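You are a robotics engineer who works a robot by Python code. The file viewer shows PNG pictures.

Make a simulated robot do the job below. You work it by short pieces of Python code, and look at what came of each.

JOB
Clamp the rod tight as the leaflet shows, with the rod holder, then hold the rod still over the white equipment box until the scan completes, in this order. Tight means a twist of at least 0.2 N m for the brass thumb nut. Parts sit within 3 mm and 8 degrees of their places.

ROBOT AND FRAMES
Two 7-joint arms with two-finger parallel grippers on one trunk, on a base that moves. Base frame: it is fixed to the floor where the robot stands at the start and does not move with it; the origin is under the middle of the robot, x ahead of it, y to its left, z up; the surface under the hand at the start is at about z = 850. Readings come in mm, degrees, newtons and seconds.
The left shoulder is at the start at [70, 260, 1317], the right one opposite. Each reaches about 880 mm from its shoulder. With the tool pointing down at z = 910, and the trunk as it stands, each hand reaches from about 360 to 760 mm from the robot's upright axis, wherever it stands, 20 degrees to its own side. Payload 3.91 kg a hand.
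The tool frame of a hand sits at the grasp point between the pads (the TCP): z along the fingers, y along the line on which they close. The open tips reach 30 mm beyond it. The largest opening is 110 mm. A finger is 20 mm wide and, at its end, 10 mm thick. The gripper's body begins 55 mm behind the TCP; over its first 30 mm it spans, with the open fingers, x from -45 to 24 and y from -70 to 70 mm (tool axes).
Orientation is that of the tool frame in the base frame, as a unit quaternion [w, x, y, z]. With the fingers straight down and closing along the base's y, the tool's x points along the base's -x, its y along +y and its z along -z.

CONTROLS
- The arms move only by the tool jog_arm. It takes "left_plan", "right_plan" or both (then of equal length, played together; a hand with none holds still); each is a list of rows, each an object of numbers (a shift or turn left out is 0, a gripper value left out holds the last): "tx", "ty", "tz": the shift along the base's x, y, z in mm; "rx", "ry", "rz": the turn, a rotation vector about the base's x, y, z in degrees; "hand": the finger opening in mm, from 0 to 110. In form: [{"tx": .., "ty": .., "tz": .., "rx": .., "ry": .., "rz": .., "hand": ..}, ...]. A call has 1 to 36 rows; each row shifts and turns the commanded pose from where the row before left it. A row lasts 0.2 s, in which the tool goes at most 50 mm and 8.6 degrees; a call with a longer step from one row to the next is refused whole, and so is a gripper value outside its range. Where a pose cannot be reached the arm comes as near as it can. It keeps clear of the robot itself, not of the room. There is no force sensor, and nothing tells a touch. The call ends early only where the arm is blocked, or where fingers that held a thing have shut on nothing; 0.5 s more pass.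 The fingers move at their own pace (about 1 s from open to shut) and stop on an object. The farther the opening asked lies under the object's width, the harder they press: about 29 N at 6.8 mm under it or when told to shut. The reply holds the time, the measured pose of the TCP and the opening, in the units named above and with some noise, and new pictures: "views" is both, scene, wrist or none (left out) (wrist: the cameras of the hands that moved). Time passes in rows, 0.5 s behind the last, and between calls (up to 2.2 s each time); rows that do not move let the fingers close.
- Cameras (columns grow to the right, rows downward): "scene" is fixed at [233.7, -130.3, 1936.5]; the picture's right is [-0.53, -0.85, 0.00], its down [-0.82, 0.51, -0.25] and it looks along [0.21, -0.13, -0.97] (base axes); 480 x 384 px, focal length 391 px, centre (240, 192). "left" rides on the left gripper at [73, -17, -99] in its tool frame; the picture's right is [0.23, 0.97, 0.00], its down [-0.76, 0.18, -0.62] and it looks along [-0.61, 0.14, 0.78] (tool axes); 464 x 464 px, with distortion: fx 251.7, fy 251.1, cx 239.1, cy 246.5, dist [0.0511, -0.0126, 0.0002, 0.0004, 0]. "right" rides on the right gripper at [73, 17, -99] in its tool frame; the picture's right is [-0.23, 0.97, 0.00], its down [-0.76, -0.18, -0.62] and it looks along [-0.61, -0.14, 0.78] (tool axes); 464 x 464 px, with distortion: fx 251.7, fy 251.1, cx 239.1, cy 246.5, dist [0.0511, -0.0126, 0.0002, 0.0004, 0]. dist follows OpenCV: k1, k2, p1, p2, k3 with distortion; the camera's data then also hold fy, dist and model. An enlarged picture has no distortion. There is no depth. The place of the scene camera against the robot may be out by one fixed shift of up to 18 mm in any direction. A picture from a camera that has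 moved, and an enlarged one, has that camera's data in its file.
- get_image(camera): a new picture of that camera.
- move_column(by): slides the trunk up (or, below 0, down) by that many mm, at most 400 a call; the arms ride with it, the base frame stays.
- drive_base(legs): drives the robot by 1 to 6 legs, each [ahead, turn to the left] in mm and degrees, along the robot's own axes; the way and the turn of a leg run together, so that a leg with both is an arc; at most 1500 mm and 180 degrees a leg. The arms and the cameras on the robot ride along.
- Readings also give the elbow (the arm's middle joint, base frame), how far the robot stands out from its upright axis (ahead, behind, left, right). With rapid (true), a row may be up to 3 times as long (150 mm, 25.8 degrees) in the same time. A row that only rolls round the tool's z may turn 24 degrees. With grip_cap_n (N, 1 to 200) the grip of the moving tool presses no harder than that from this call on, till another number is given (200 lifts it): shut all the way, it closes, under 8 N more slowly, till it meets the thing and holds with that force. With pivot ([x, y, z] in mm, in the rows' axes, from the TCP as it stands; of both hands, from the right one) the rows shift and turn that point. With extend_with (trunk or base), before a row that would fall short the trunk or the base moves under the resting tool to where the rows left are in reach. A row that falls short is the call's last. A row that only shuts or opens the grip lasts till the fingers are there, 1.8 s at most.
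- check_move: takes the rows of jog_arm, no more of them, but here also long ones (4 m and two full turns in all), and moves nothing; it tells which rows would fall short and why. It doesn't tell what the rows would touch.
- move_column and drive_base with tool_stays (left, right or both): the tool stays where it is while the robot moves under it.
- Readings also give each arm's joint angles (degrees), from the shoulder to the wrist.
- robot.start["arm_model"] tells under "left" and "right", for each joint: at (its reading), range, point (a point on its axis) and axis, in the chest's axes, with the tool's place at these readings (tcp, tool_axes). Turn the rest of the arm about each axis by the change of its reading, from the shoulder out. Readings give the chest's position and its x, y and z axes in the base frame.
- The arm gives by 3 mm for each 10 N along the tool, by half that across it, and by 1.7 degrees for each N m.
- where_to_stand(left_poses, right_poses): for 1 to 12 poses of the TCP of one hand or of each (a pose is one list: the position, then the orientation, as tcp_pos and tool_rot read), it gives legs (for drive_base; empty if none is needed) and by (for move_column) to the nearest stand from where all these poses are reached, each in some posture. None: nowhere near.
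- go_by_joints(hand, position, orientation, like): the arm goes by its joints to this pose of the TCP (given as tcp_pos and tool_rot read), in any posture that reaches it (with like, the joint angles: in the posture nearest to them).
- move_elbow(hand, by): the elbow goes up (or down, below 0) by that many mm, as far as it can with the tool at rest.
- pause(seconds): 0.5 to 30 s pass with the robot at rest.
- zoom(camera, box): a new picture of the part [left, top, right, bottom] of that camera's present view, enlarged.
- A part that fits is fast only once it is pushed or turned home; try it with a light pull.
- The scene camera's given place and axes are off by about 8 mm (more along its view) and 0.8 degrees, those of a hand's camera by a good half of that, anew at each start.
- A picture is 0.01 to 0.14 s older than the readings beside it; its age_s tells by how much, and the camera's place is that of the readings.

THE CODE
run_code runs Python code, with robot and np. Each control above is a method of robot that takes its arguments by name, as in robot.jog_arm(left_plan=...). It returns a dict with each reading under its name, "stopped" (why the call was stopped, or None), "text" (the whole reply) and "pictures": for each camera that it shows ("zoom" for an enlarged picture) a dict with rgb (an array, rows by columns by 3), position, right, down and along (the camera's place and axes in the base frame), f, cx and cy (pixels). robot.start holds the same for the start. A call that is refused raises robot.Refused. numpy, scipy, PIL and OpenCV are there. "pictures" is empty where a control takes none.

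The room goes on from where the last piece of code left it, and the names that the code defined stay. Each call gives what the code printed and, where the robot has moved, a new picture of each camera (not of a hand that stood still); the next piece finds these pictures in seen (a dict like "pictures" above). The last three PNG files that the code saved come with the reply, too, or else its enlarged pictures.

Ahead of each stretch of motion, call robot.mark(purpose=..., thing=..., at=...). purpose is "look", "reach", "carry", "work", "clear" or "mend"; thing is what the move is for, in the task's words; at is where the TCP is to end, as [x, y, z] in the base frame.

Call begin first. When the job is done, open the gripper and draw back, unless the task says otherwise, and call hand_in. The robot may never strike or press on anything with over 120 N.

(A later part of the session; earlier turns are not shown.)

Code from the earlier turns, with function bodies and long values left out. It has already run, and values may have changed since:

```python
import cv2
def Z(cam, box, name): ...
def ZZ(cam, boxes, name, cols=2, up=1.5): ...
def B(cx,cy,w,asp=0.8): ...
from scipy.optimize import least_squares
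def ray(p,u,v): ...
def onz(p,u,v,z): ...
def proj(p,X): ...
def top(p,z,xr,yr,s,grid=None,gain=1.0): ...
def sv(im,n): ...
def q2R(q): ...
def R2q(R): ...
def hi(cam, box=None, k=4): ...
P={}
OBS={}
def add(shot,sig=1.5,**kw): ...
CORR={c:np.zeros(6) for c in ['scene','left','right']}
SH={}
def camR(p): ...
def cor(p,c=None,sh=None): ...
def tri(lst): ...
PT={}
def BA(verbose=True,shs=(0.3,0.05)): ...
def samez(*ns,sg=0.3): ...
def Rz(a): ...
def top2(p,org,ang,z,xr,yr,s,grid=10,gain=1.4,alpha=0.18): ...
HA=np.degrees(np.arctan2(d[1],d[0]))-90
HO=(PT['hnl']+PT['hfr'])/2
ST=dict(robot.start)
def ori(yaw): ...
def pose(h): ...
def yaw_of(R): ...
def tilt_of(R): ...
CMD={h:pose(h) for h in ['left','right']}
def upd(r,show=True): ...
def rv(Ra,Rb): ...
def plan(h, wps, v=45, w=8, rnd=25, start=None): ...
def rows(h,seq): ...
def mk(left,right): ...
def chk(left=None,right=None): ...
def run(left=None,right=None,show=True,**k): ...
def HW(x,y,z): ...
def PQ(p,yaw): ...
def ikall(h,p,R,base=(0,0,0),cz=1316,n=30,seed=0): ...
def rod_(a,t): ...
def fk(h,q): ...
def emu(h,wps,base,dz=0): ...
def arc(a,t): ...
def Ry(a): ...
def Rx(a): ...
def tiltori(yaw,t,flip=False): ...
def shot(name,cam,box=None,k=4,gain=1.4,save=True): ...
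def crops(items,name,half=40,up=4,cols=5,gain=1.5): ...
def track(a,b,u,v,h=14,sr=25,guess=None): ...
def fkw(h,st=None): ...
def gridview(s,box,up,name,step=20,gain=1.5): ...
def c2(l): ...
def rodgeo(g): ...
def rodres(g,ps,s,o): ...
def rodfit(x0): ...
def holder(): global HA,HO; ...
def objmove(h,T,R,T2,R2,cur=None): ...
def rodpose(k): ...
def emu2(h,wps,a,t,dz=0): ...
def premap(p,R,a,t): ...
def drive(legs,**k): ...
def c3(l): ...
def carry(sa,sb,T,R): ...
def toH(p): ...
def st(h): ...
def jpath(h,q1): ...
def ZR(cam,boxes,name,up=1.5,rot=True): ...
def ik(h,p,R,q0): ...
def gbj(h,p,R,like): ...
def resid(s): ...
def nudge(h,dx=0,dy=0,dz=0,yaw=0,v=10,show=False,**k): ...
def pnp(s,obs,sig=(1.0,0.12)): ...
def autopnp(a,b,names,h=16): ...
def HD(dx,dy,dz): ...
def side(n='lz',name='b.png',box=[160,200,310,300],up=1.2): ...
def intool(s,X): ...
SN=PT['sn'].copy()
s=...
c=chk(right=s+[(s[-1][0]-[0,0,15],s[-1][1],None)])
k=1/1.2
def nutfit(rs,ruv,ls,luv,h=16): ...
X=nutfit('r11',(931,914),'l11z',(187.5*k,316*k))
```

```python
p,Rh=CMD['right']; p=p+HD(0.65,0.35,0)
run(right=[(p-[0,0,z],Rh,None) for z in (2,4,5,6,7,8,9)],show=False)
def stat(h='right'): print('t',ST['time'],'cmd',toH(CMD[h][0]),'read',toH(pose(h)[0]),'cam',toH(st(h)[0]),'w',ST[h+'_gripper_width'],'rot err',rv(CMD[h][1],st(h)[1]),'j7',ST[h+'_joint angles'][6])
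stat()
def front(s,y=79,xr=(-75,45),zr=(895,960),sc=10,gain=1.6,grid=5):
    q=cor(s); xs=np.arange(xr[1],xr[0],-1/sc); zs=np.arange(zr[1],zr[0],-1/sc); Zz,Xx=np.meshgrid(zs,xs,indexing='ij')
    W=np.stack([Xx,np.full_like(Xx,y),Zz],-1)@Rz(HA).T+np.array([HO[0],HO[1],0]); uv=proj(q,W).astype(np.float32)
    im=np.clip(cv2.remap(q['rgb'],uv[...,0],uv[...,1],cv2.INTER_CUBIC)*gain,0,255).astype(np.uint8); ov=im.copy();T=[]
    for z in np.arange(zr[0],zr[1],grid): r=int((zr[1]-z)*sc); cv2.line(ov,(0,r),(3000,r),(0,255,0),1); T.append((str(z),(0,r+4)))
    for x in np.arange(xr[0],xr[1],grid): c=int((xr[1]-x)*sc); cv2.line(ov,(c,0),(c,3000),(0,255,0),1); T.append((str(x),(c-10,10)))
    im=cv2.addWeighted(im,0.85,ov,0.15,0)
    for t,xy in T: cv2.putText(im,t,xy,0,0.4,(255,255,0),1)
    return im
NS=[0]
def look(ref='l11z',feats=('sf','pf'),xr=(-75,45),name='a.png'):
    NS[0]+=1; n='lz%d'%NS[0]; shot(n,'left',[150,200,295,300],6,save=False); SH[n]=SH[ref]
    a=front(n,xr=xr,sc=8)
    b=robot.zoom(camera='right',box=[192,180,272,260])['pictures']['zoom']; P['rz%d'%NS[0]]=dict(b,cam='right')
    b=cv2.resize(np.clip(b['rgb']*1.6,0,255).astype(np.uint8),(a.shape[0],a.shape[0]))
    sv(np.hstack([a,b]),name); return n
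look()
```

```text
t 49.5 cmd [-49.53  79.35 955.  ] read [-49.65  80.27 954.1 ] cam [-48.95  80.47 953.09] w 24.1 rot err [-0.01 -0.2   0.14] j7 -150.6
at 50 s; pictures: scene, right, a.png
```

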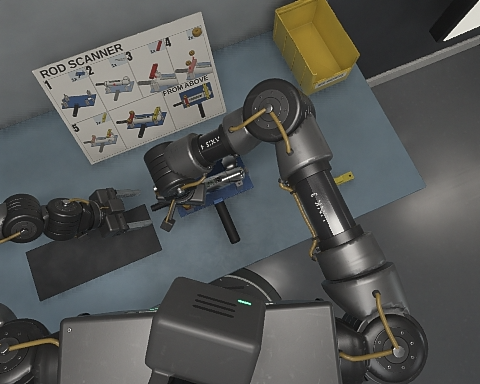

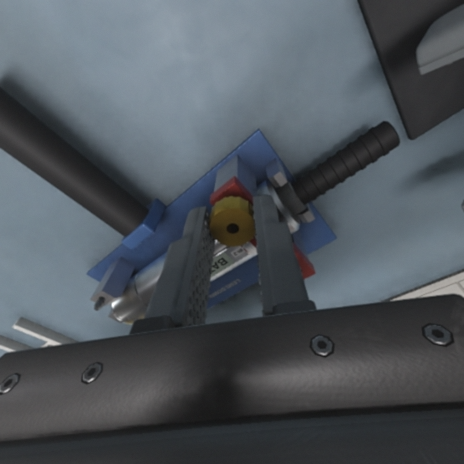

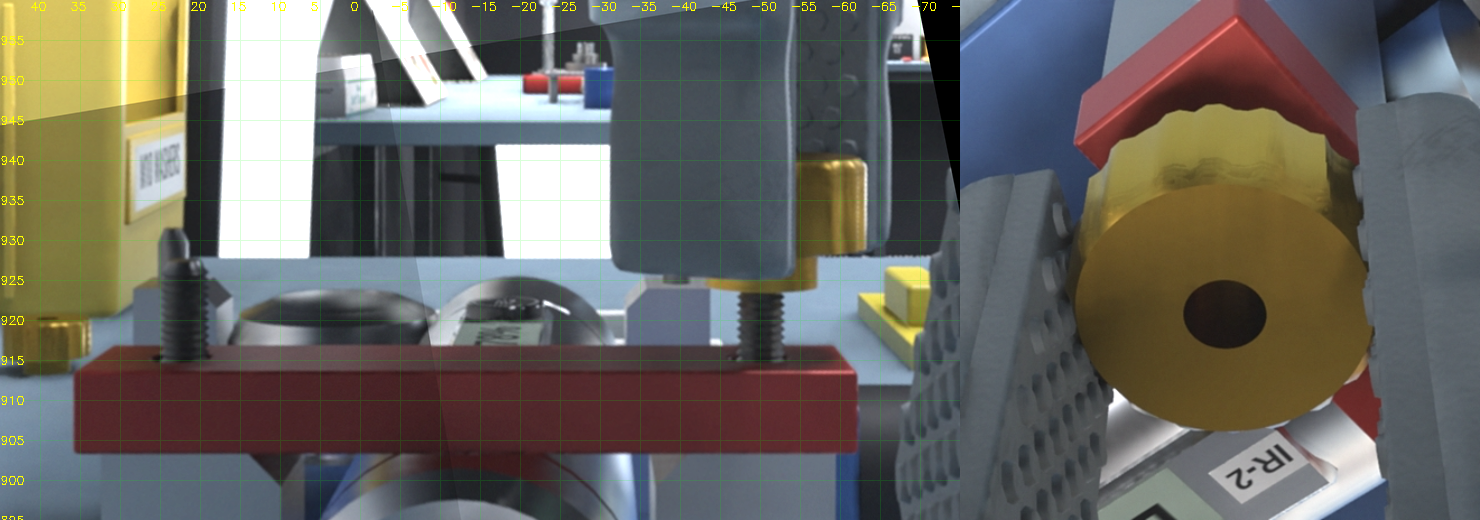

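```python
def turn(deg,dz=0,step=23.5,start=None,hand=None):
    p,R=start or CMD['right']; n=int(np.ceil(abs(deg)/step))
    return [(p+[0,0,dz*(i+1)/n],Rz(deg*(i+1)/n)@R,hand) for i in range(n)]
robot.mark(purpose='work',thing='brass thumb nut',at=list(CMD['right'][0]-[0,0,9]))
try:
    run(right=turn(-315,-2),show=False)
except robot.Refused as ex: print(ex)
stat(); look()
```

```text
t 52.8 cmd [-49.53  79.35 953.  ] read [-49.99  79.82 952.  ] cam [-49.08  80.79 951.73] w 23.6 rot err [-0.03  0.13  0.28] j7 159.4
at 53 s; pictures: scene, right, a.png
```

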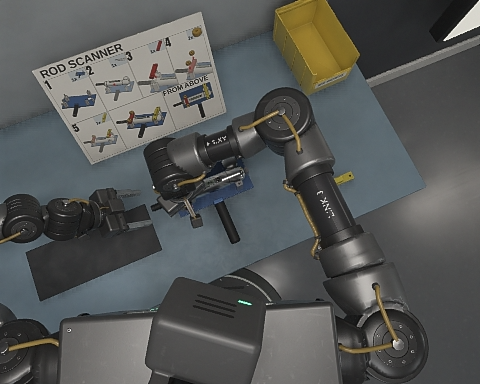

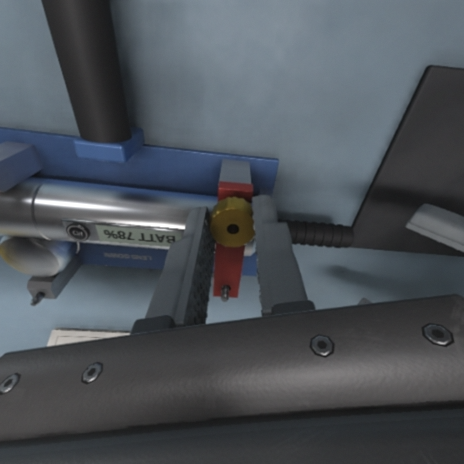

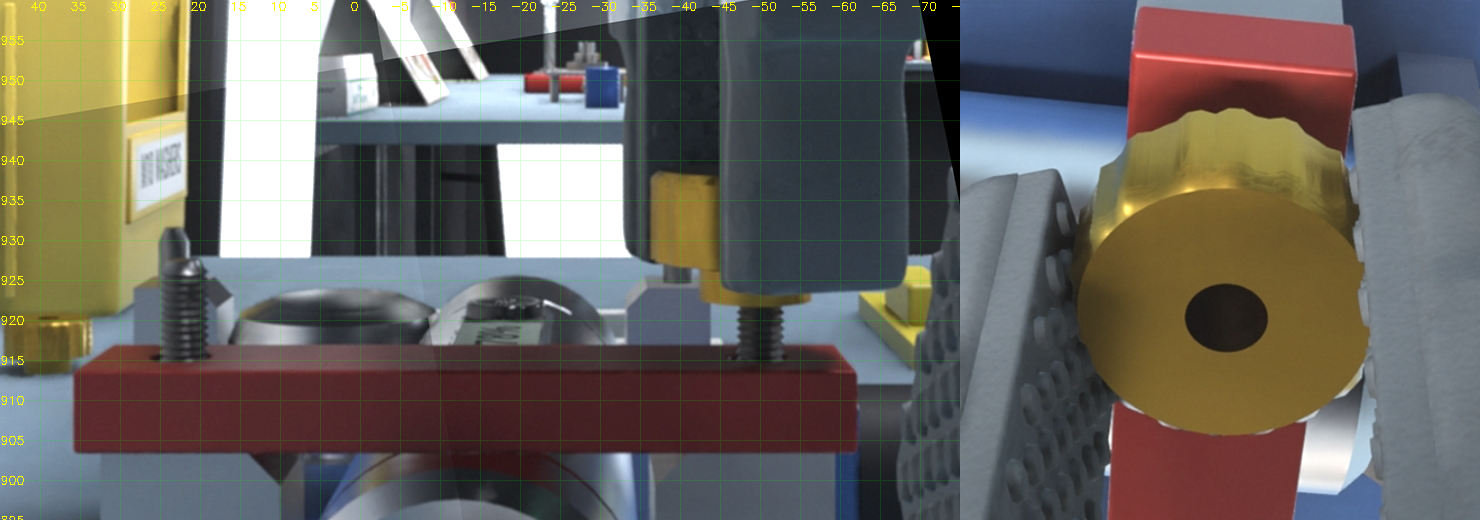

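```python
def back(deg=325,op=32):
    p,R=CMD['right']; run(right=[(p,R,op)]+turn(deg),show=False)
def fwd(deg=325,dz=-1.2,**k):
    p,R=CMD['right']; return run(right=[(p,R,0)]+turn(-deg,dz),show=False,**k)
back(); stat(); look(name='a.png')
fwd(325,-1.2); stat(); look(name='b.png')
```

```text
t 56.5 cmd [-49.53  79.35 953.  ] read [-49.38  81.21 952.3 ] cam [-50.15  80.1  951.73] w 31.4 rot err [-0.01 -0.12 -0.12] j7 -158.2
t 60.6 cmd [-49.53  79.35 951.8 ] read [-49.09  79.84 953.4 ] cam [-49.34  79.62 952.24] w 24.0 rot err [ 0.14 -0.12 -0.36] j7 160.2
at 61 s; pictures: scene, a.png, b.png
```

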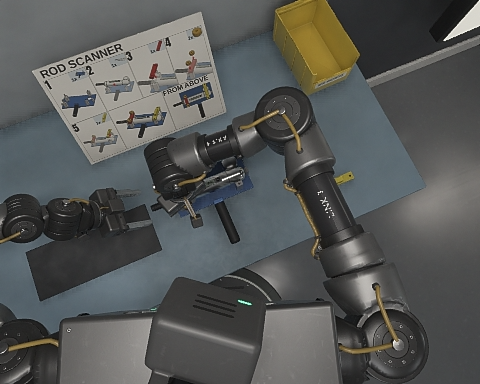

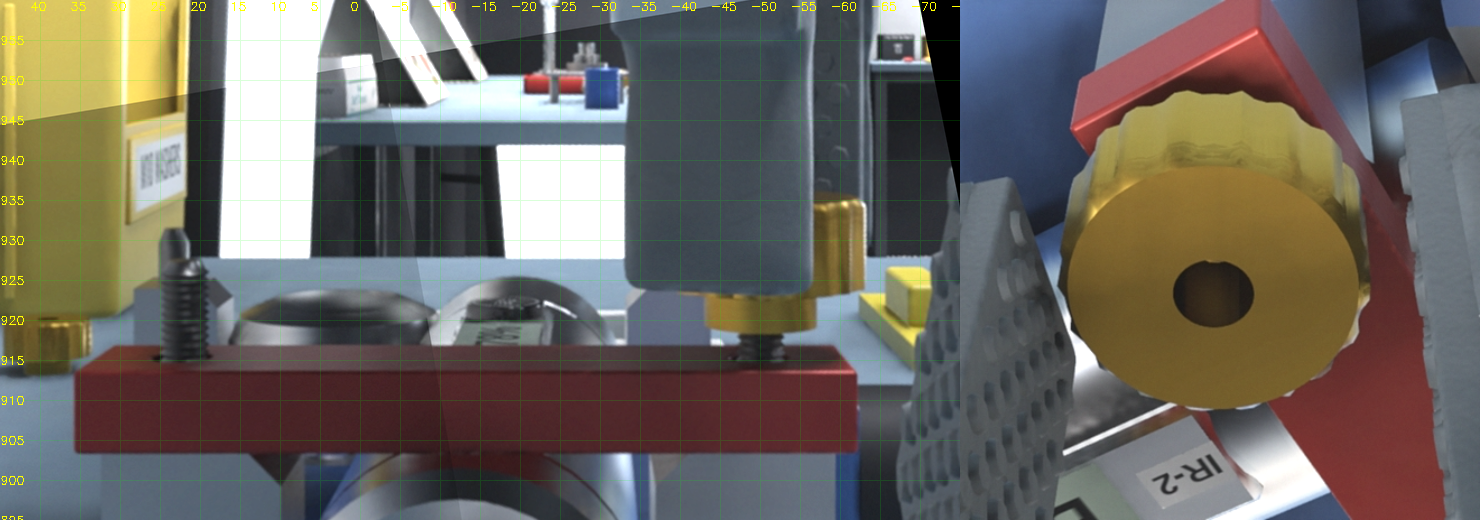

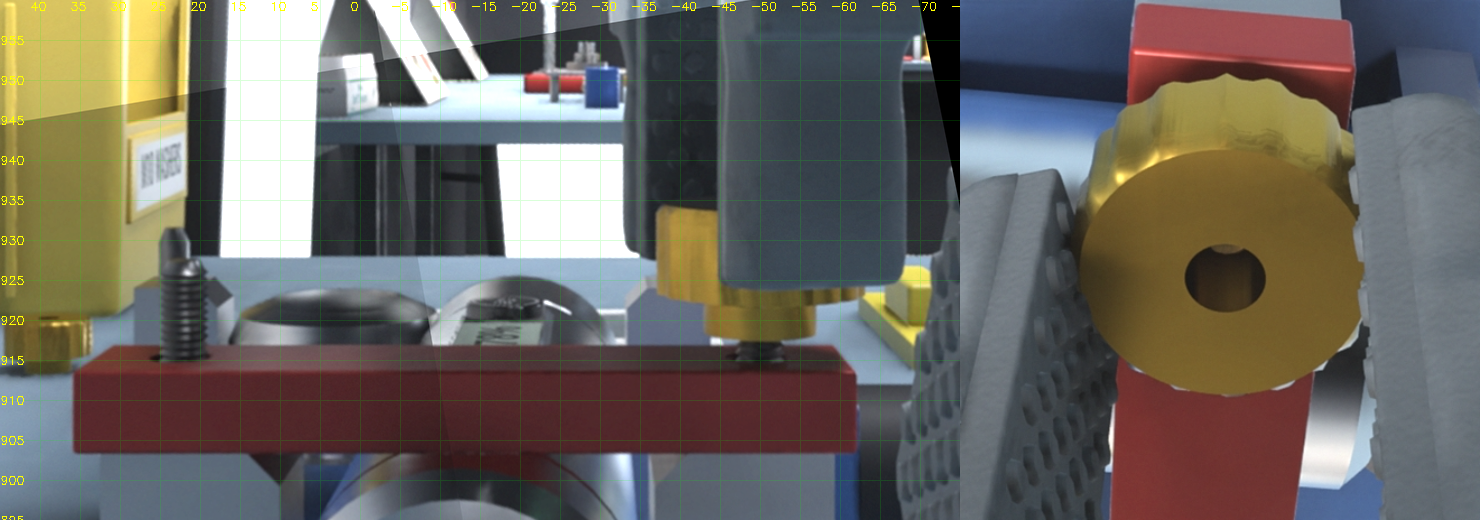

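```python
def back(deg=325,op=32,dz=0,left=None):
    p,R=CMD['right']; run(right=[(p,R,op)]+turn(deg,dz),left=left,show=False)
back(dz=-4); fwd(325,-1.1); stat(); look(name='a.png')
back(); fwd(325,-1.1); stat(); look(name='b.png')
q=cor('l7'); c=[]
for uv in [(748,727),(1171,816),(1123,928)]:
    o,d=ray(q,*uv); a=intool('l7',o); b=intool('l7',o+d)-a; t=(25.5-a[2])/b[2]; print(a+t*b,toH(o+t*d))
print(toH(CMD['left'][0]))
```

```text
t 68.5 cmd [-49.53  79.35 946.7 ] read [-50.79  79.   945.9 ] cam [-50.93  80.05 946.56] w 23.2 rot err [-0.23  0.12 -0.29] j7 159.3
t 76.2 cmd [-49.53  79.35 945.6 ] read [-49.26  79.62 945.1 ] cam [-49.91  81.43 945.66] w 23.4 rot err [ 0.03 -0.27 -0.15] j7 159.9
[  9.75 -28.52  25.5 ] [-40.67 194.28 911.  ]
[ 9.89 28.9  25.5 ] [ 16.74 193.92 910.8 ]
[-9.26 28.61 25.5 ] [ 16.38 180.4  924.36]
[-12.36 207.7  935.  ]
at 76 s; pictures: scene, right, a.png, b.png
```

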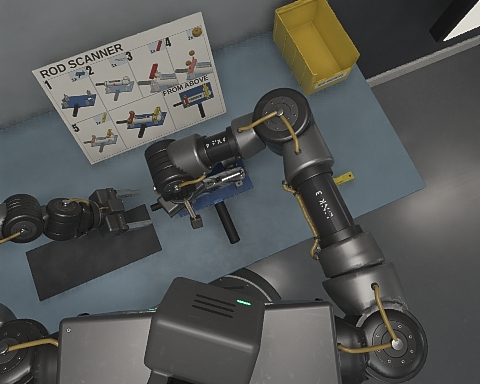

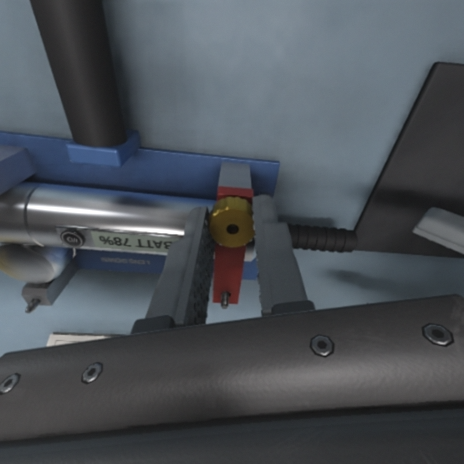

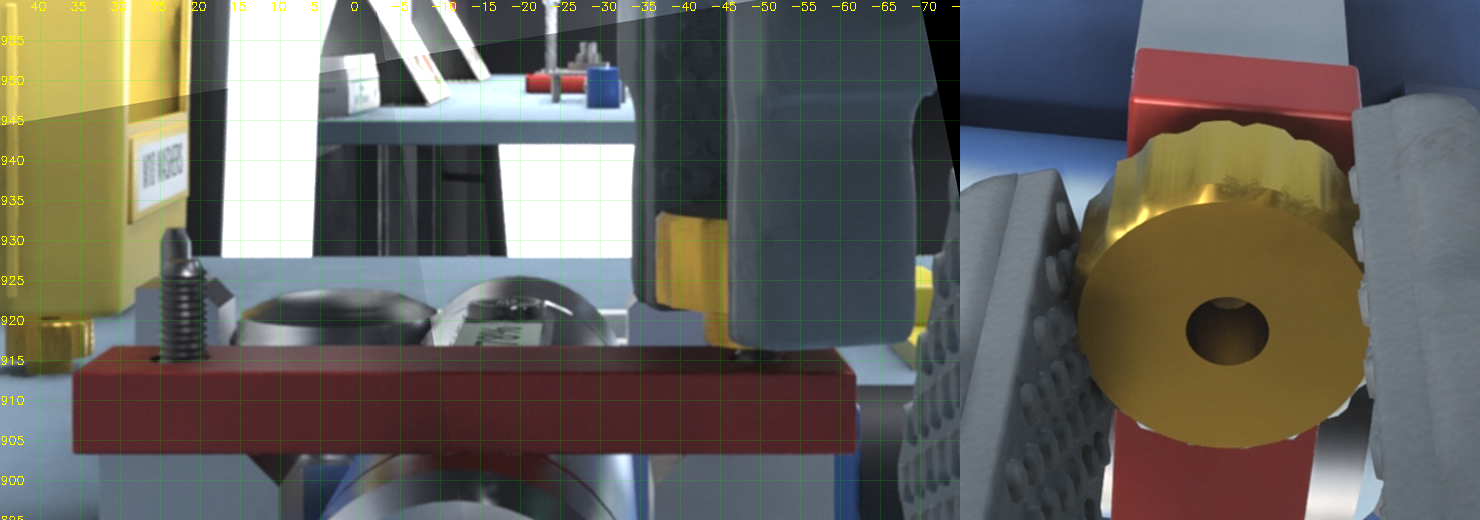

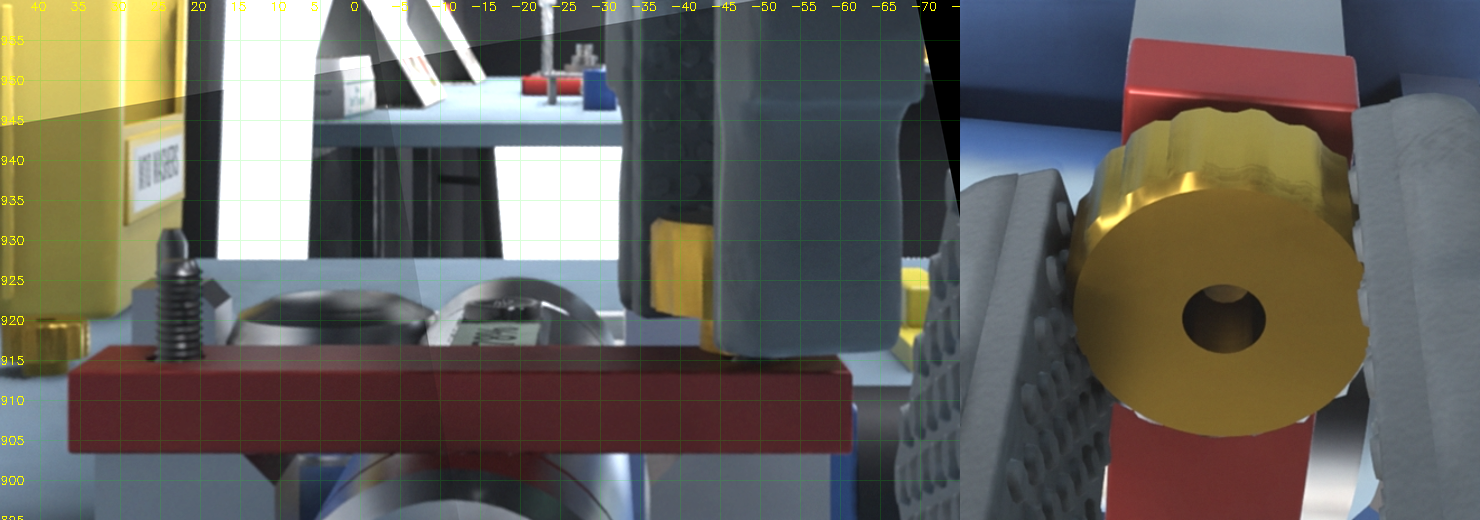

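```python
pl,Rl=CMD['left']
sl=plan('left',[(HW(-13.8,172,894),Rl,34)],v=12); sl+=[(sl[-1][0],Rl,w) for w in (28,24,21,18,18)]
robot.mark(purpose='work',thing='brass thumb nut (left hand steadies the rod)',at=list(CMD['right'][0]))
back(left=sl); stat('left'); stat()
shot('l12','left',[112,112,340,336],4)
def hpose(ref='s6'):
    shot('sx','scene',[150,140,300,255],5,save=False); out={}
    for n in ['hnl','hfl','hnr','hfr','pn','pt']:
        u,v=OBS[('s0',n)][:2]; g=(u-130*5,v-60*5); a,b,c=track(ref,'sx',u,v,h=9,sr=14,guess=g)
        if c>0.9: out[n]=np.round(toH(onz(cor('s0'),u+a-g[0],v+b-g[1],PT[n][2]))-toH(onz(cor('s0'),u,v,PT[n][2])),2)[:2].tolist()
    print('holder shift',out); return out
hpose();
```

```text
t 79.6 cmd [-13.8 172.  894. ] read [-13.67 171.81 894.3 ] cam [-13.62 170.2  894.78] w 18.2 rot err [0.02 0.13 0.17] j7 57.2
t 79.6 cmd [-49.53  79.35 945.6 ] read [-49.33  79.4  943.6 ] cam [-50.11  80.19 945.51] w 31.8 rot err [ 0.05 -0.24  0.06] j7 -159.4
holder shift {'hnl': [0.58, 0.27], 'hnr': [-0.12, 0.77], 'pn': [-0.01, 0.52], 'pt': [0.06, 0.55]}
at 80 s; pictures: scene, right, left, l12.png
```

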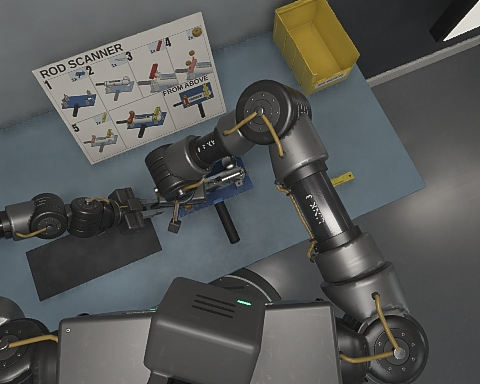

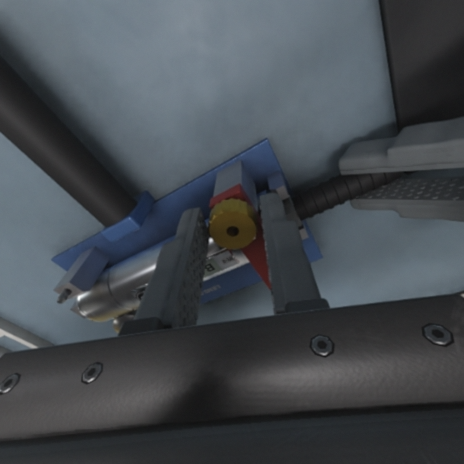

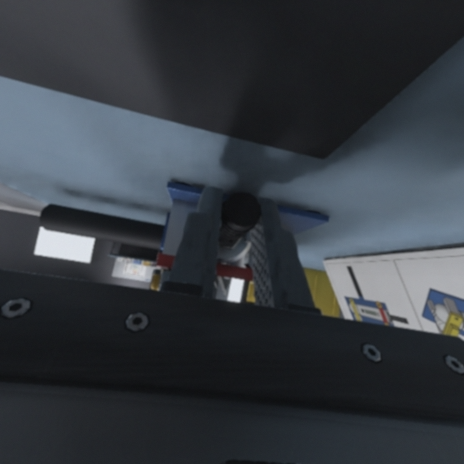

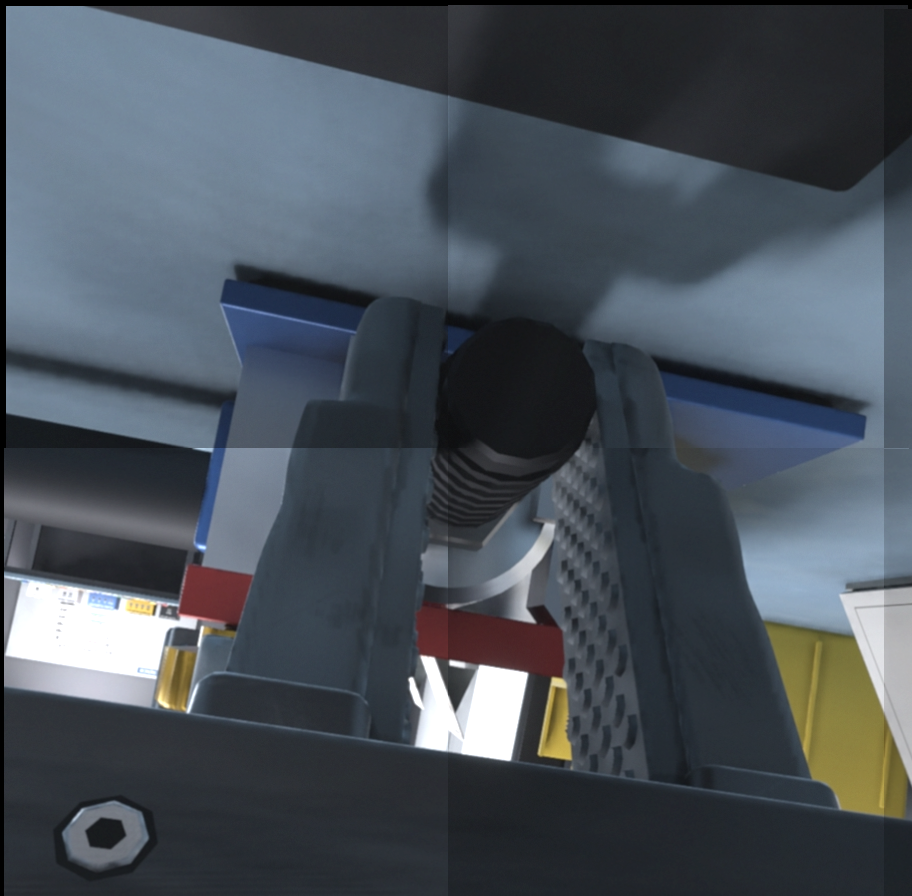

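```python
IM=[]
def look2(lbox=(140,245,190,295),lab=''):
    a=robot.zoom(camera='left',box=list(lbox))['pictures']['zoom']['rgb'][::-1,::-1]
    b=robot.zoom(camera='right',box=[197,185,267,255])['pictures']['zoom']['rgb']
    im=np.clip(np.vstack([a,b])*1.6,0,255).astype(np.uint8); cv2.putText(im,lab,(5,20),0,0.6,(0,255,0),2); IM.append(im)
def show(n=3,name='a.png'): sv(np.hstack(IM[-n:]),name)
look2(lab='before')
fwd(325,-0.6); stat(); look2(lab='after'); hpose(); show(2)
```

```text
t 83.7 cmd [-49.53  79.35 945.  ] read [-48.89  79.87 943.9 ] cam [-49.77  79.76 943.55] w 23.4 rot err [ 0.07 -0.04 -0.1 ] j7 159.0
holder shift {'hnr': [-0.14, 0.91], 'pt': [0.27, 0.94]}
at 84 s; pictures: scene, right, a.png
```

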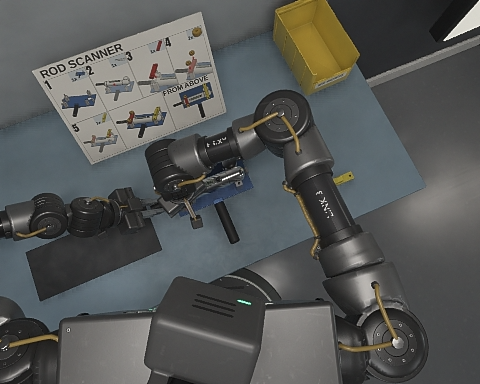

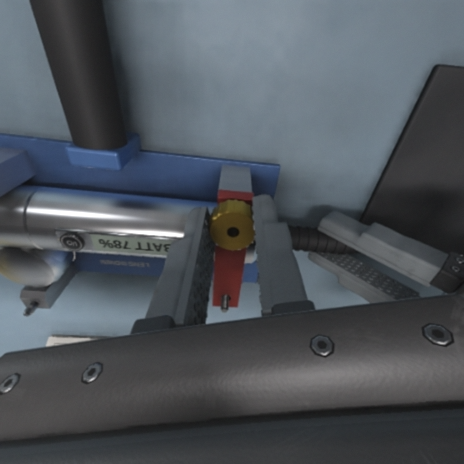

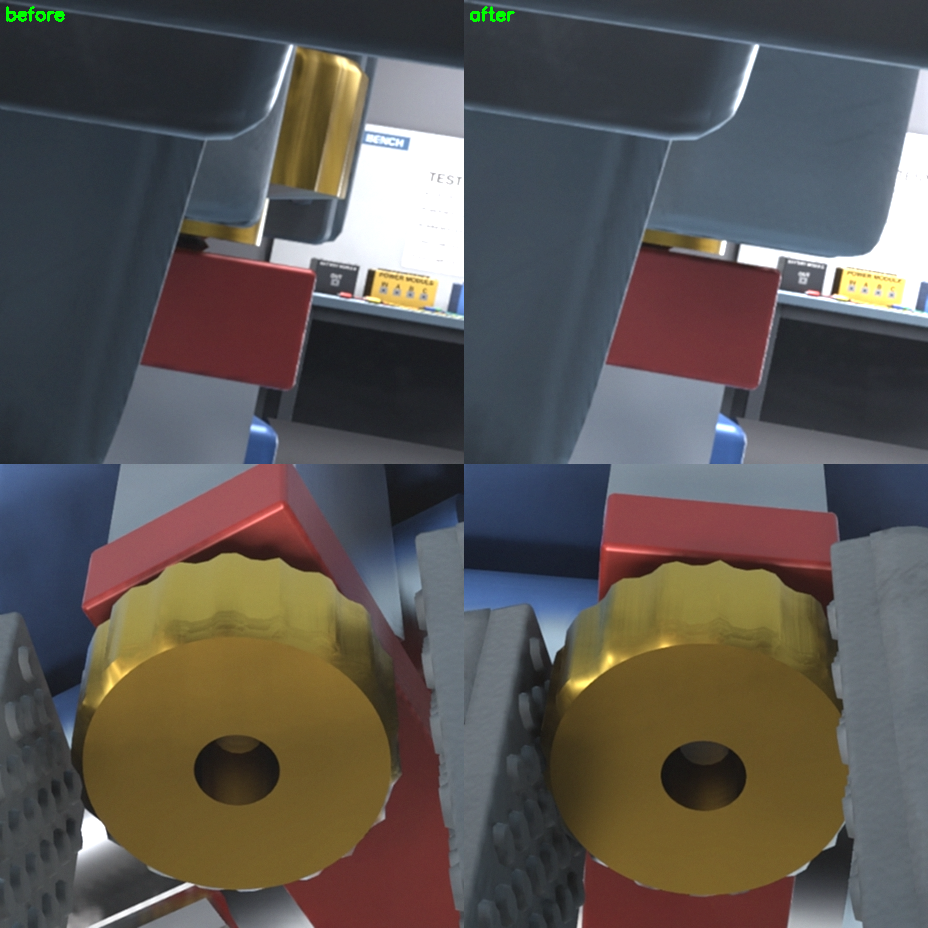

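```python
back(dz=1.0)
fwd(140,-0.3); stat(); look2(lab='140'); hpose()
run(right=turn(-50,-0.1,step=17),show=False); stat(); look2(lab='190'); hpose(); show(2)
```

```text
t 89.9 cmd [-49.53  79.35 945.7 ] read [-50.18  79.69 945.6 ] cam [-49.88  79.57 944.95] w 23.7 rot err [-0.08  0.34 -0.42] j7 -24.8
holder shift {'hnr': [-0.09, 0.9], 'pt': [-0.2, 0.85]}
t 91.0 cmd [-49.53  79.35 945.6 ] read [-49.34  80.21 945.2 ] cam [-49.66  80.21 945.18] w 23.7 rot err [ 0.14  0.4  -0.01] j7 23.8
holder shift {'hnl': [0.8, 0.71], 'hnr': [-0.13, 0.87], 'pt': [-0.19, 0.84]}
at 91 s; pictures: scene, right, a.png
```

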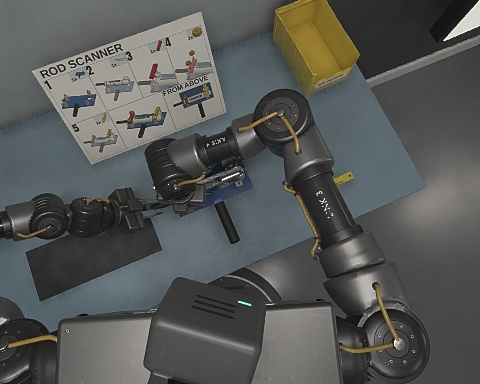

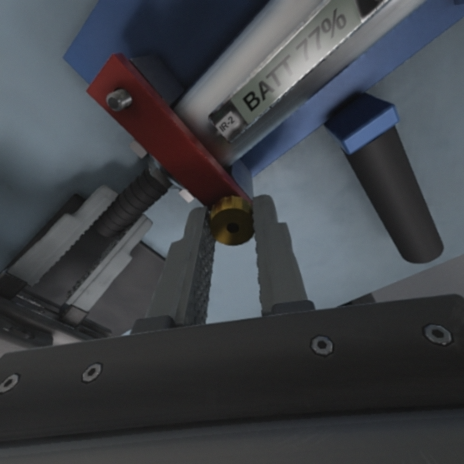

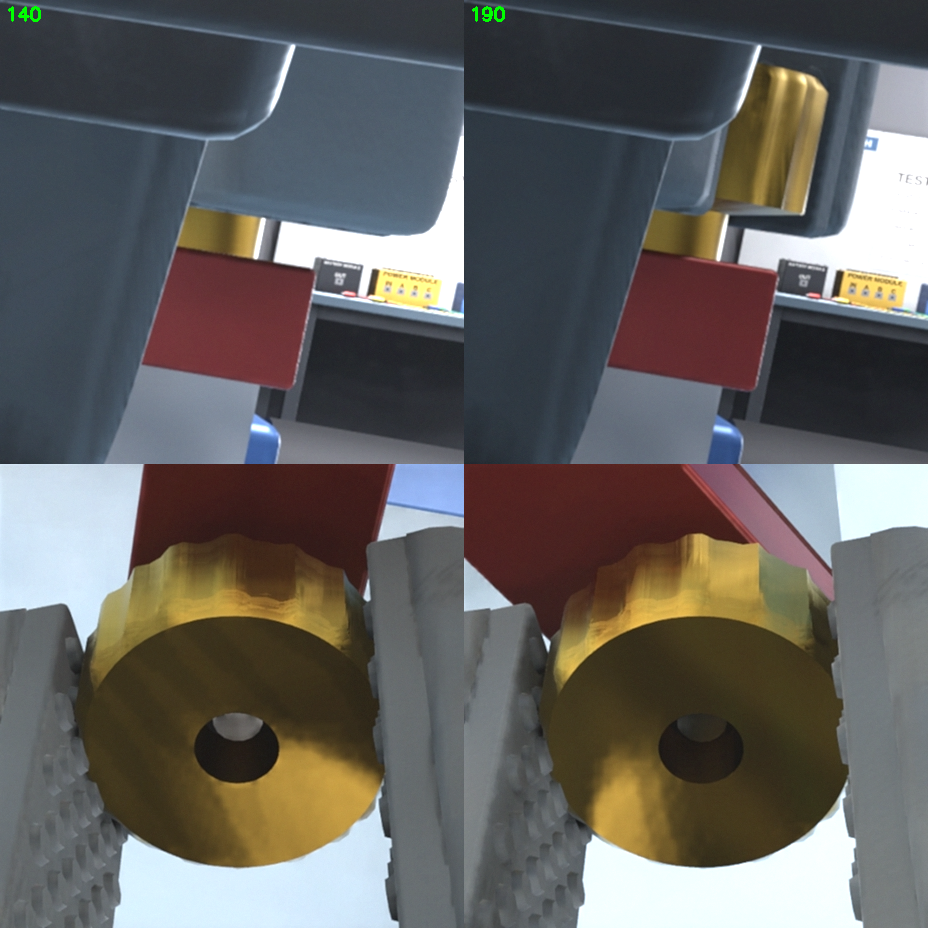

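```python
run(right=turn(-30,-0.1,step=10),show=False); stat(); stat('left'); look2(lab='220'); hpose(); show(2)
```

```text
t 92.0 cmd [-49.53  79.35 945.5 ] read [-49.9   80.64 945.9 ] cam [-49.04  79.49 944.43] w 24.8 rot err [-0.1   0.19  0.49] j7 53.6
t 92.0 cmd [-13.8 172.  894. ] read [-13.43 171.54 895.1 ] cam [-13.73 170.66 894.27] w 18.6 rot err [-0.07  0.08  0.18] j7 57.3
holder shift {'hnl': [0.76, 0.68], 'hnr': [-0.12, 0.87], 'pt': [-0.19, 0.85]}
at 92 s; pictures: scene, right, a.png
```

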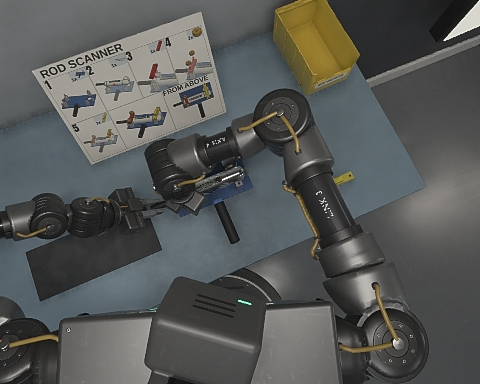

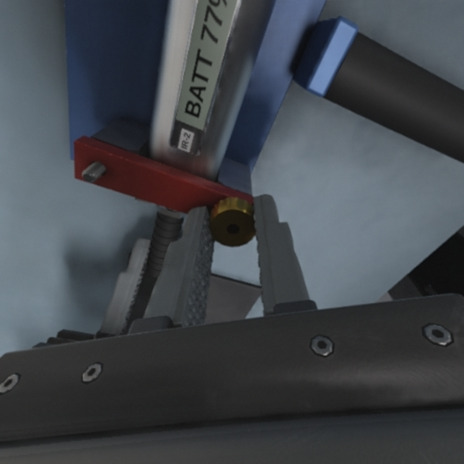

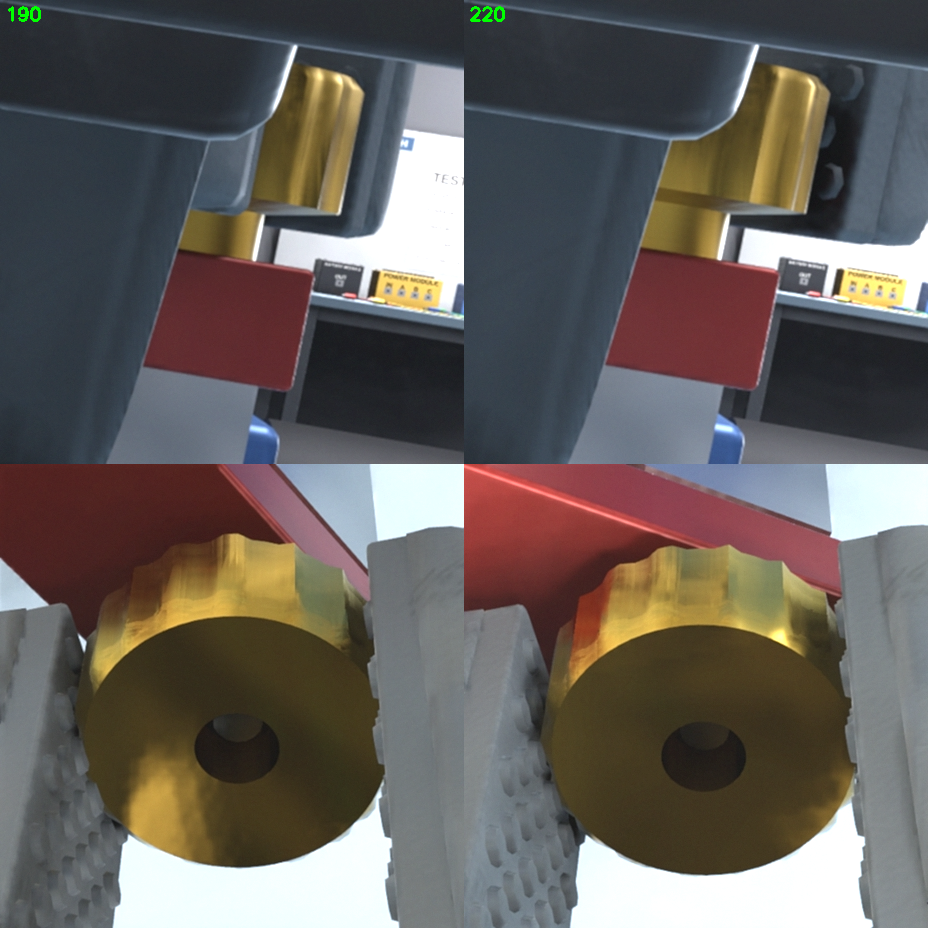

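```python
p,R=CMD['right']
run(right=[(p,R,0)]+turn(-25,0,step=8.5),show=False,grip_cap_n=200); stat(); stat('left'); look2(lab='245'); hpose(); show(2)
```

```text
t 93.4 cmd [-49.53  79.35 945.5 ] read [-49.84  80.14 945.8 ] cam [-49.37  80.08 944.53] w 24.2 rot err [-0.12  0.42 -0.06] j7 78.6
t 93.4 cmd [-13.8 172.  894. ] read [-13.49 171.23 895.2 ] cam [-13.7  170.36 894.33] w 18.6 rot err [-0.1   0.1   0.18] j7 56.5
holder shift {'hnr': [-0.12, 0.87], 'pt': [-0.2, 0.85]}
at 93 s; pictures: scene, right, a.png
```

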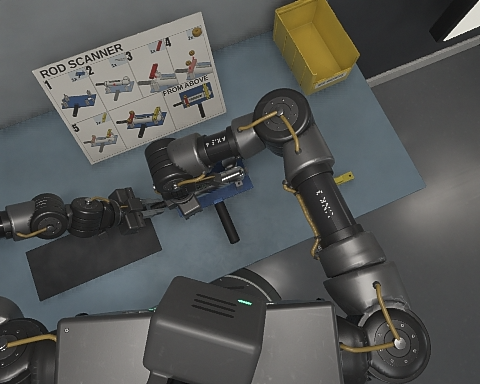

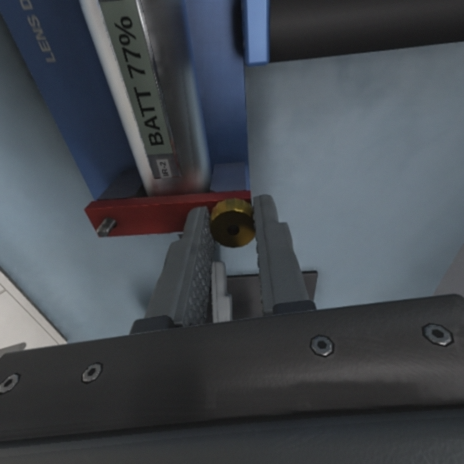

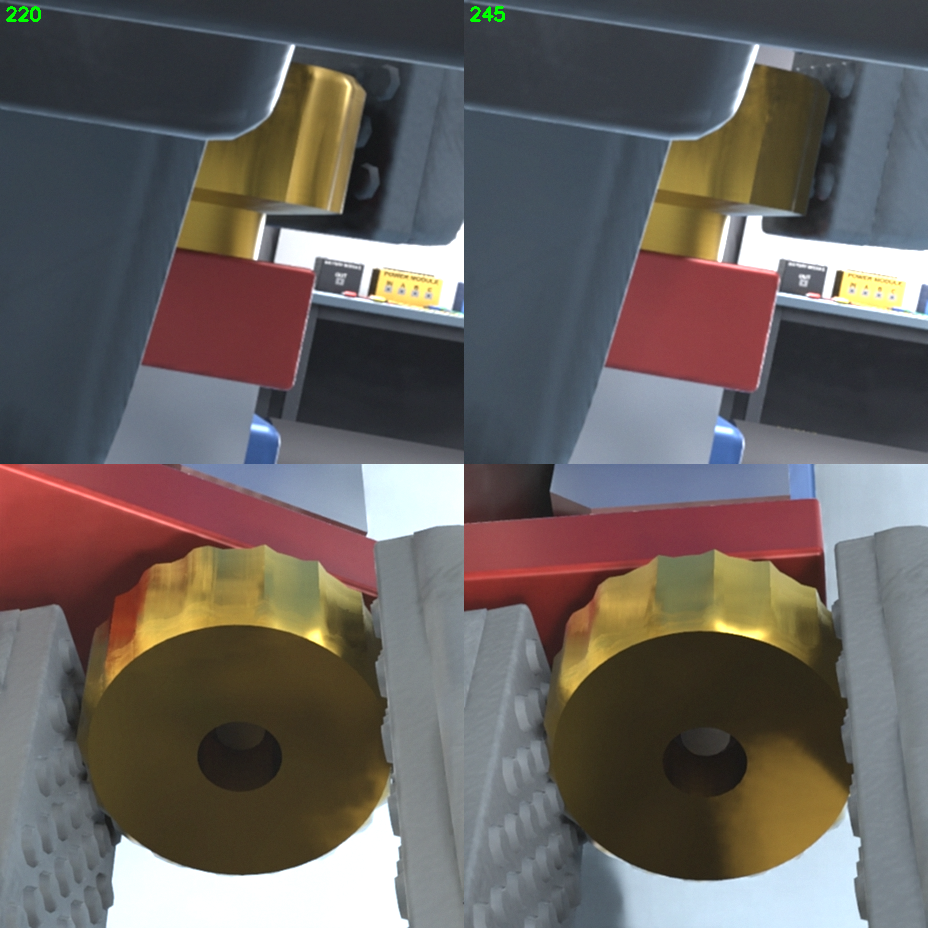

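```python
def relrot(a,b,uvs,zs):
    q=cor(P[a]); X=[];U=[]
    for (u,v),z in zip(uvs,zs):
        u2,v2,c=track(a,b,u,v,h=24,sr=25)
        if c>0.85: X.append(onz(q,u,v,z)); U.append((u2,v2))
    X=np.array(X);U=np.array(U)
    f=lambda x: np.concatenate([(proj(cor(P[a],None,x),X)-U).ravel()/0.3,x/np.array([1,1,1,.7,.7,.7])])
    s=least_squares(f,np.zeros(6),loss='soft_l1'); R=camR(P[a])
    print(len(X),'pts; cam shift',R@s.x[:3],'turn',R@s.x[3:],'res',np.abs(s.fun[:-6]).max()*0.3)
def relrot_auto(a,b):
    # corners on holder and rod tops, with heights from the model
    names=['hnl','hfl','hnr','hfr','D2','D3','D4','IR','sf','pn','pf','mnr','mfr']
    W=[PT[n] for n in names]+[HW(47,0,860),HW(47,-30,860),HW(-14,30,906),HW(-14,10,906),HW(-14,-22,908),HW(34,69,914),HW(34,89,914),HW(-62,69,914),HW(-62,89,914),HW(-65,13,893)]
    uv=[proj(cor(P[a]),w) for w in W]; H,Wd=P[a]['rgb'].shape[:2]
    ok=[i for i,u in enumerate(uv) if 90<u[0]<Wd-90 and 90<u[1]<1150 and not(600<u[0]<1270 and u[1]>730)]
    relrot(a,b,[uv[i] for i in ok],[W[i][2] for i in ok])
shot('ra','right',save=False)
p,R=CMD['right']; robot.mark(purpose='clear',thing='brass thumb nut',at=list(p+[0,0,45]))
run(right=[(p,R,40)],show=False); stat()
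shot('rb','right',save=False); relrot_auto('ra','rb'); look2(lab='open'); hpose(); show(2)
```

```text
t 94.2 cmd [-49.53  79.35 945.5 ] read [-49.34  80.21 945.6 ] cam [-48.9   80.24 944.32] w 40.0 rot err [-0.12  0.44 -0.08] j7 78.5
11 pts; cam shift [ 0.41  0.01 -0.26] turn [ 0.01 -0.03 -0.03] res 0.7689477408110862
holder shift {'hnr': [-0.12, 0.87], 'pt': [-0.2, 0.85]}
at 94 s; pictures: scene, right, a.png
```

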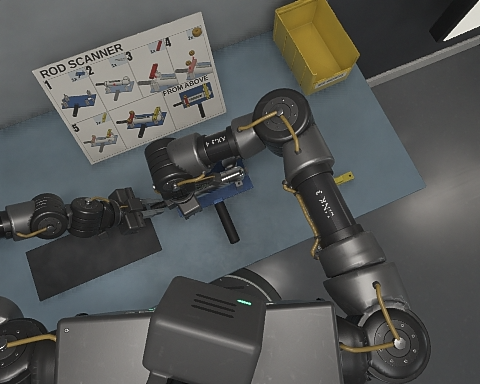

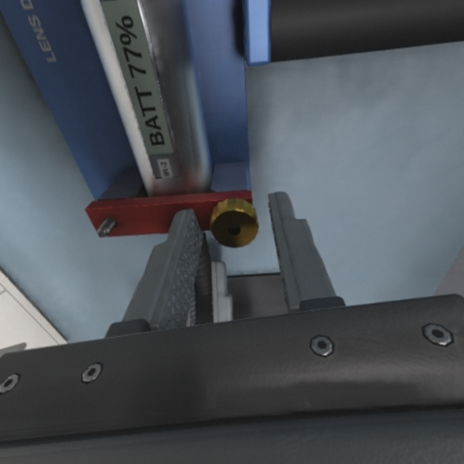

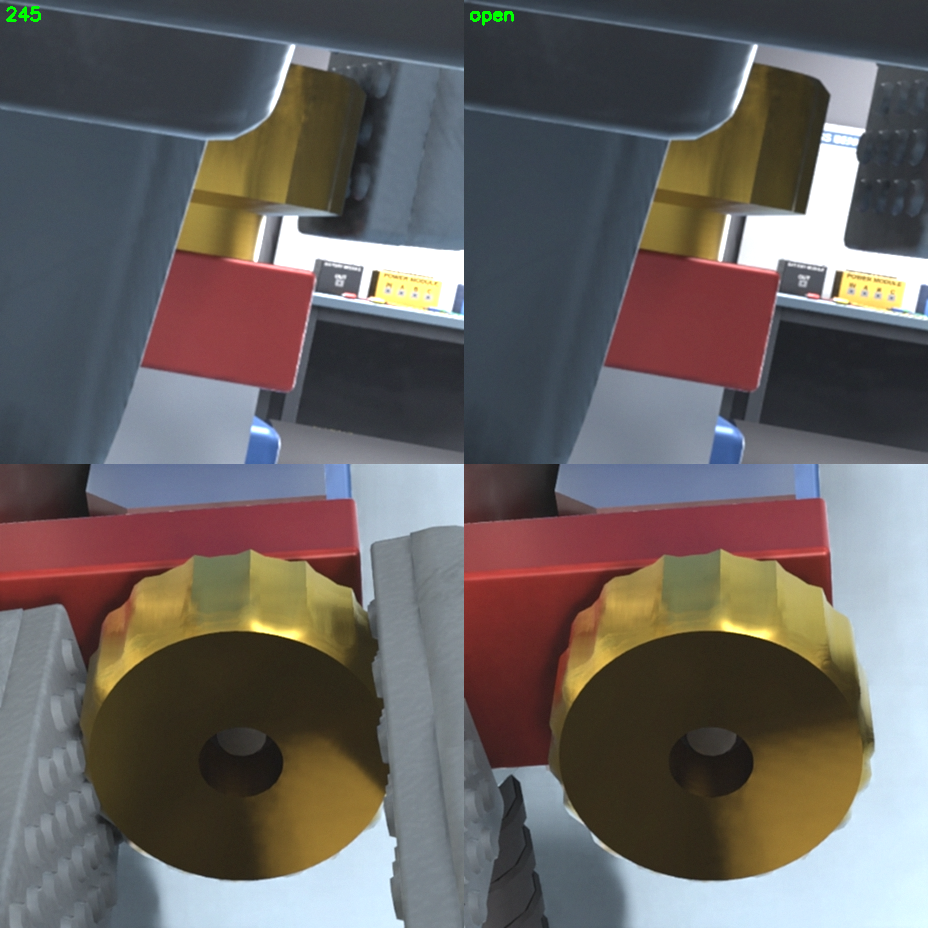

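```python
p,Rh=CMD['right']; N1=PT['n1']; print(N1,yaw_of(Rh))
s=plan('right',[(p+[0,0,40],),((N1[0]-5,N1[1]+30,960),ori(195)),((N1[0],N1[1],935),ori(200)),((N1[0],N1[1],910),)],w=8.5)
c=chk(right=s+[(s[-1][0]-[0,0,27],s[-1][1],None)])
if 'every row' in c['text']:
    robot.mark(purpose='reach',thing='second brass thumb nut',at=[N1[0],N1[1],884])
    run(right=s)
    print(st('right')[0])
    shot('r12','right',[112,96,336,320],4)
```

```text
[ 641.02 -525.25  869.19] 89.99999999999999
every row is in reach
t 97.8 stopped None chest [136.1, -29.3, 1320.8] base [136.4, -31.9, -28.0]
  left [555.2 -70.6 895. ] yaw -97.6 tilt [-44.71, 6.23] w 18.1 err [ 0.21 -0.7   1.  ] [-0.11, 0.2, 0.24] q [57.0, 54.0, -104.0, 120.0, -14.0, -19.0, 56.0]
  right [ 639.5 -524.1  908.8] yaw -160.0 tilt [0.32, 0.17] w 40.0 err [-1.52  1.15 -1.2 ] [0.32, 0.17, 0.04] q [83.0, 0.0, -134.0, 30.0, -58.0, 33.0, -95.0]
[ 640.5  -524.3   909.32]
at 98 s; pictures: scene, right, r12.png
```

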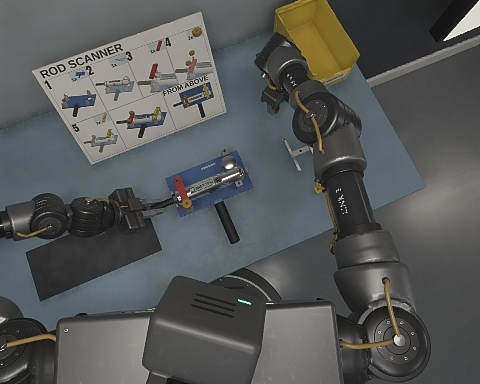

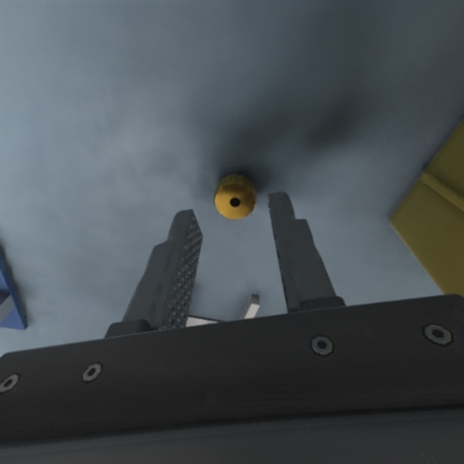

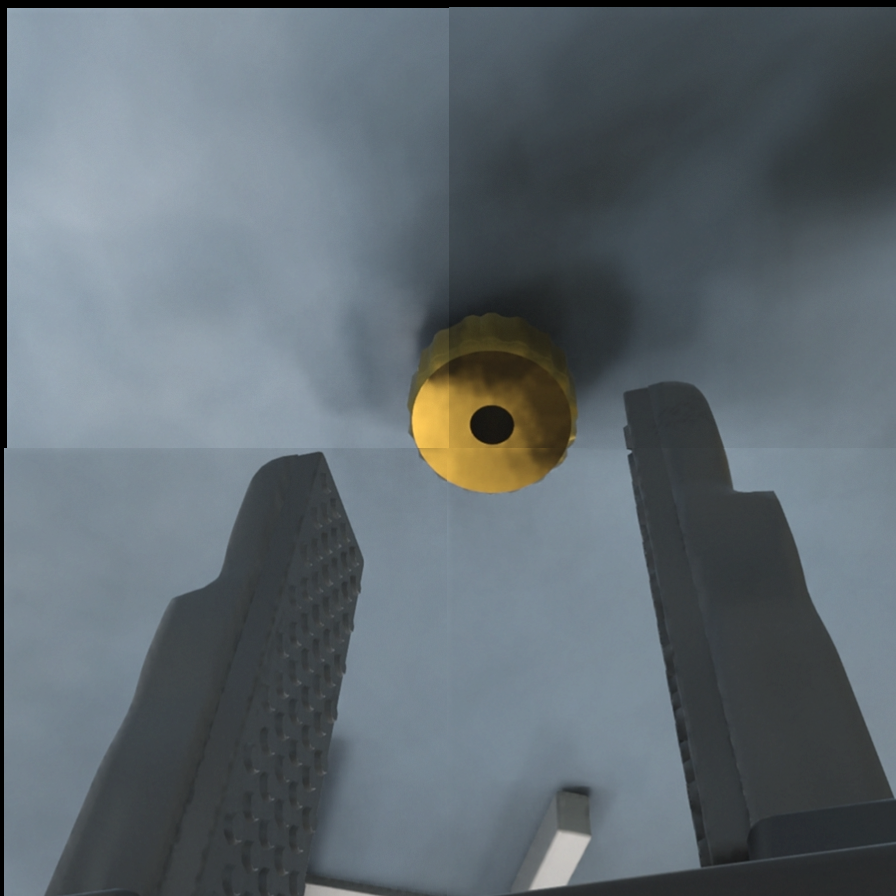

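```python
X=onz(cor(P['r12']),492,424.5,869.2); print(X,intool('r12',X)); sh=hpose()
s=plan('right',[((N1[0],N1[1]+0.4,884.3),)],v=13); s+=[(s[-1][0],s[-1][1],0)]
run(right=s,grip_cap_n=20,show=False); print(st('right')[0],ST['right_gripper_width'])
SF=PT['sf']+HD(0.9,0.5,0)
s=plan('right',[((N1[0]-3,N1[1]+10,955),),((SF[0],SF[1]-50,990),ori(325)),((SF[0],SF[1],985),ori(335)),((SF[0],SF[1],970),),((SF[0],SF[1],964),)],w=8.5)
c=chk(right=s+[(s[-1][0]-[0,0,15],s[-1][1],None)])
if 'every row' in c['text'] and 20<ST['right_gripper_width']<28:
    robot.mark(purpose='carry',thing='second brass thumb nut',at=[SF[0],SF[1],950])
    r=run(right=s,show=False); stat()
    shot('r13','right',[60,90,400,318],4)
```

```text
[ 641.89 -524.46  869.2 ] [ 1.28  0.79 40.11]
holder shift {'hnl': [0.8, 0.55], 'hfl': [0.75, 0.34], 'hnr': [-0.1, 0.88], 'hfr': [-0.3, 0.32], 'pn': [0.04, 0.83], 'pt': [-0.2, 0.82]}
[ 640.46 -523.15  884.94] 23.7
every row is in reach
t 104.5 cmd [ 22.64  79.36 964.  ] read [ 21.93  79.39 964.8 ] cam [ 22.22  79.57 965.24] w 23.7 rot err [ 0.04 -0.17 -0.07] j7 -167.2
at 105 s; pictures: scene, right, r13.png
```

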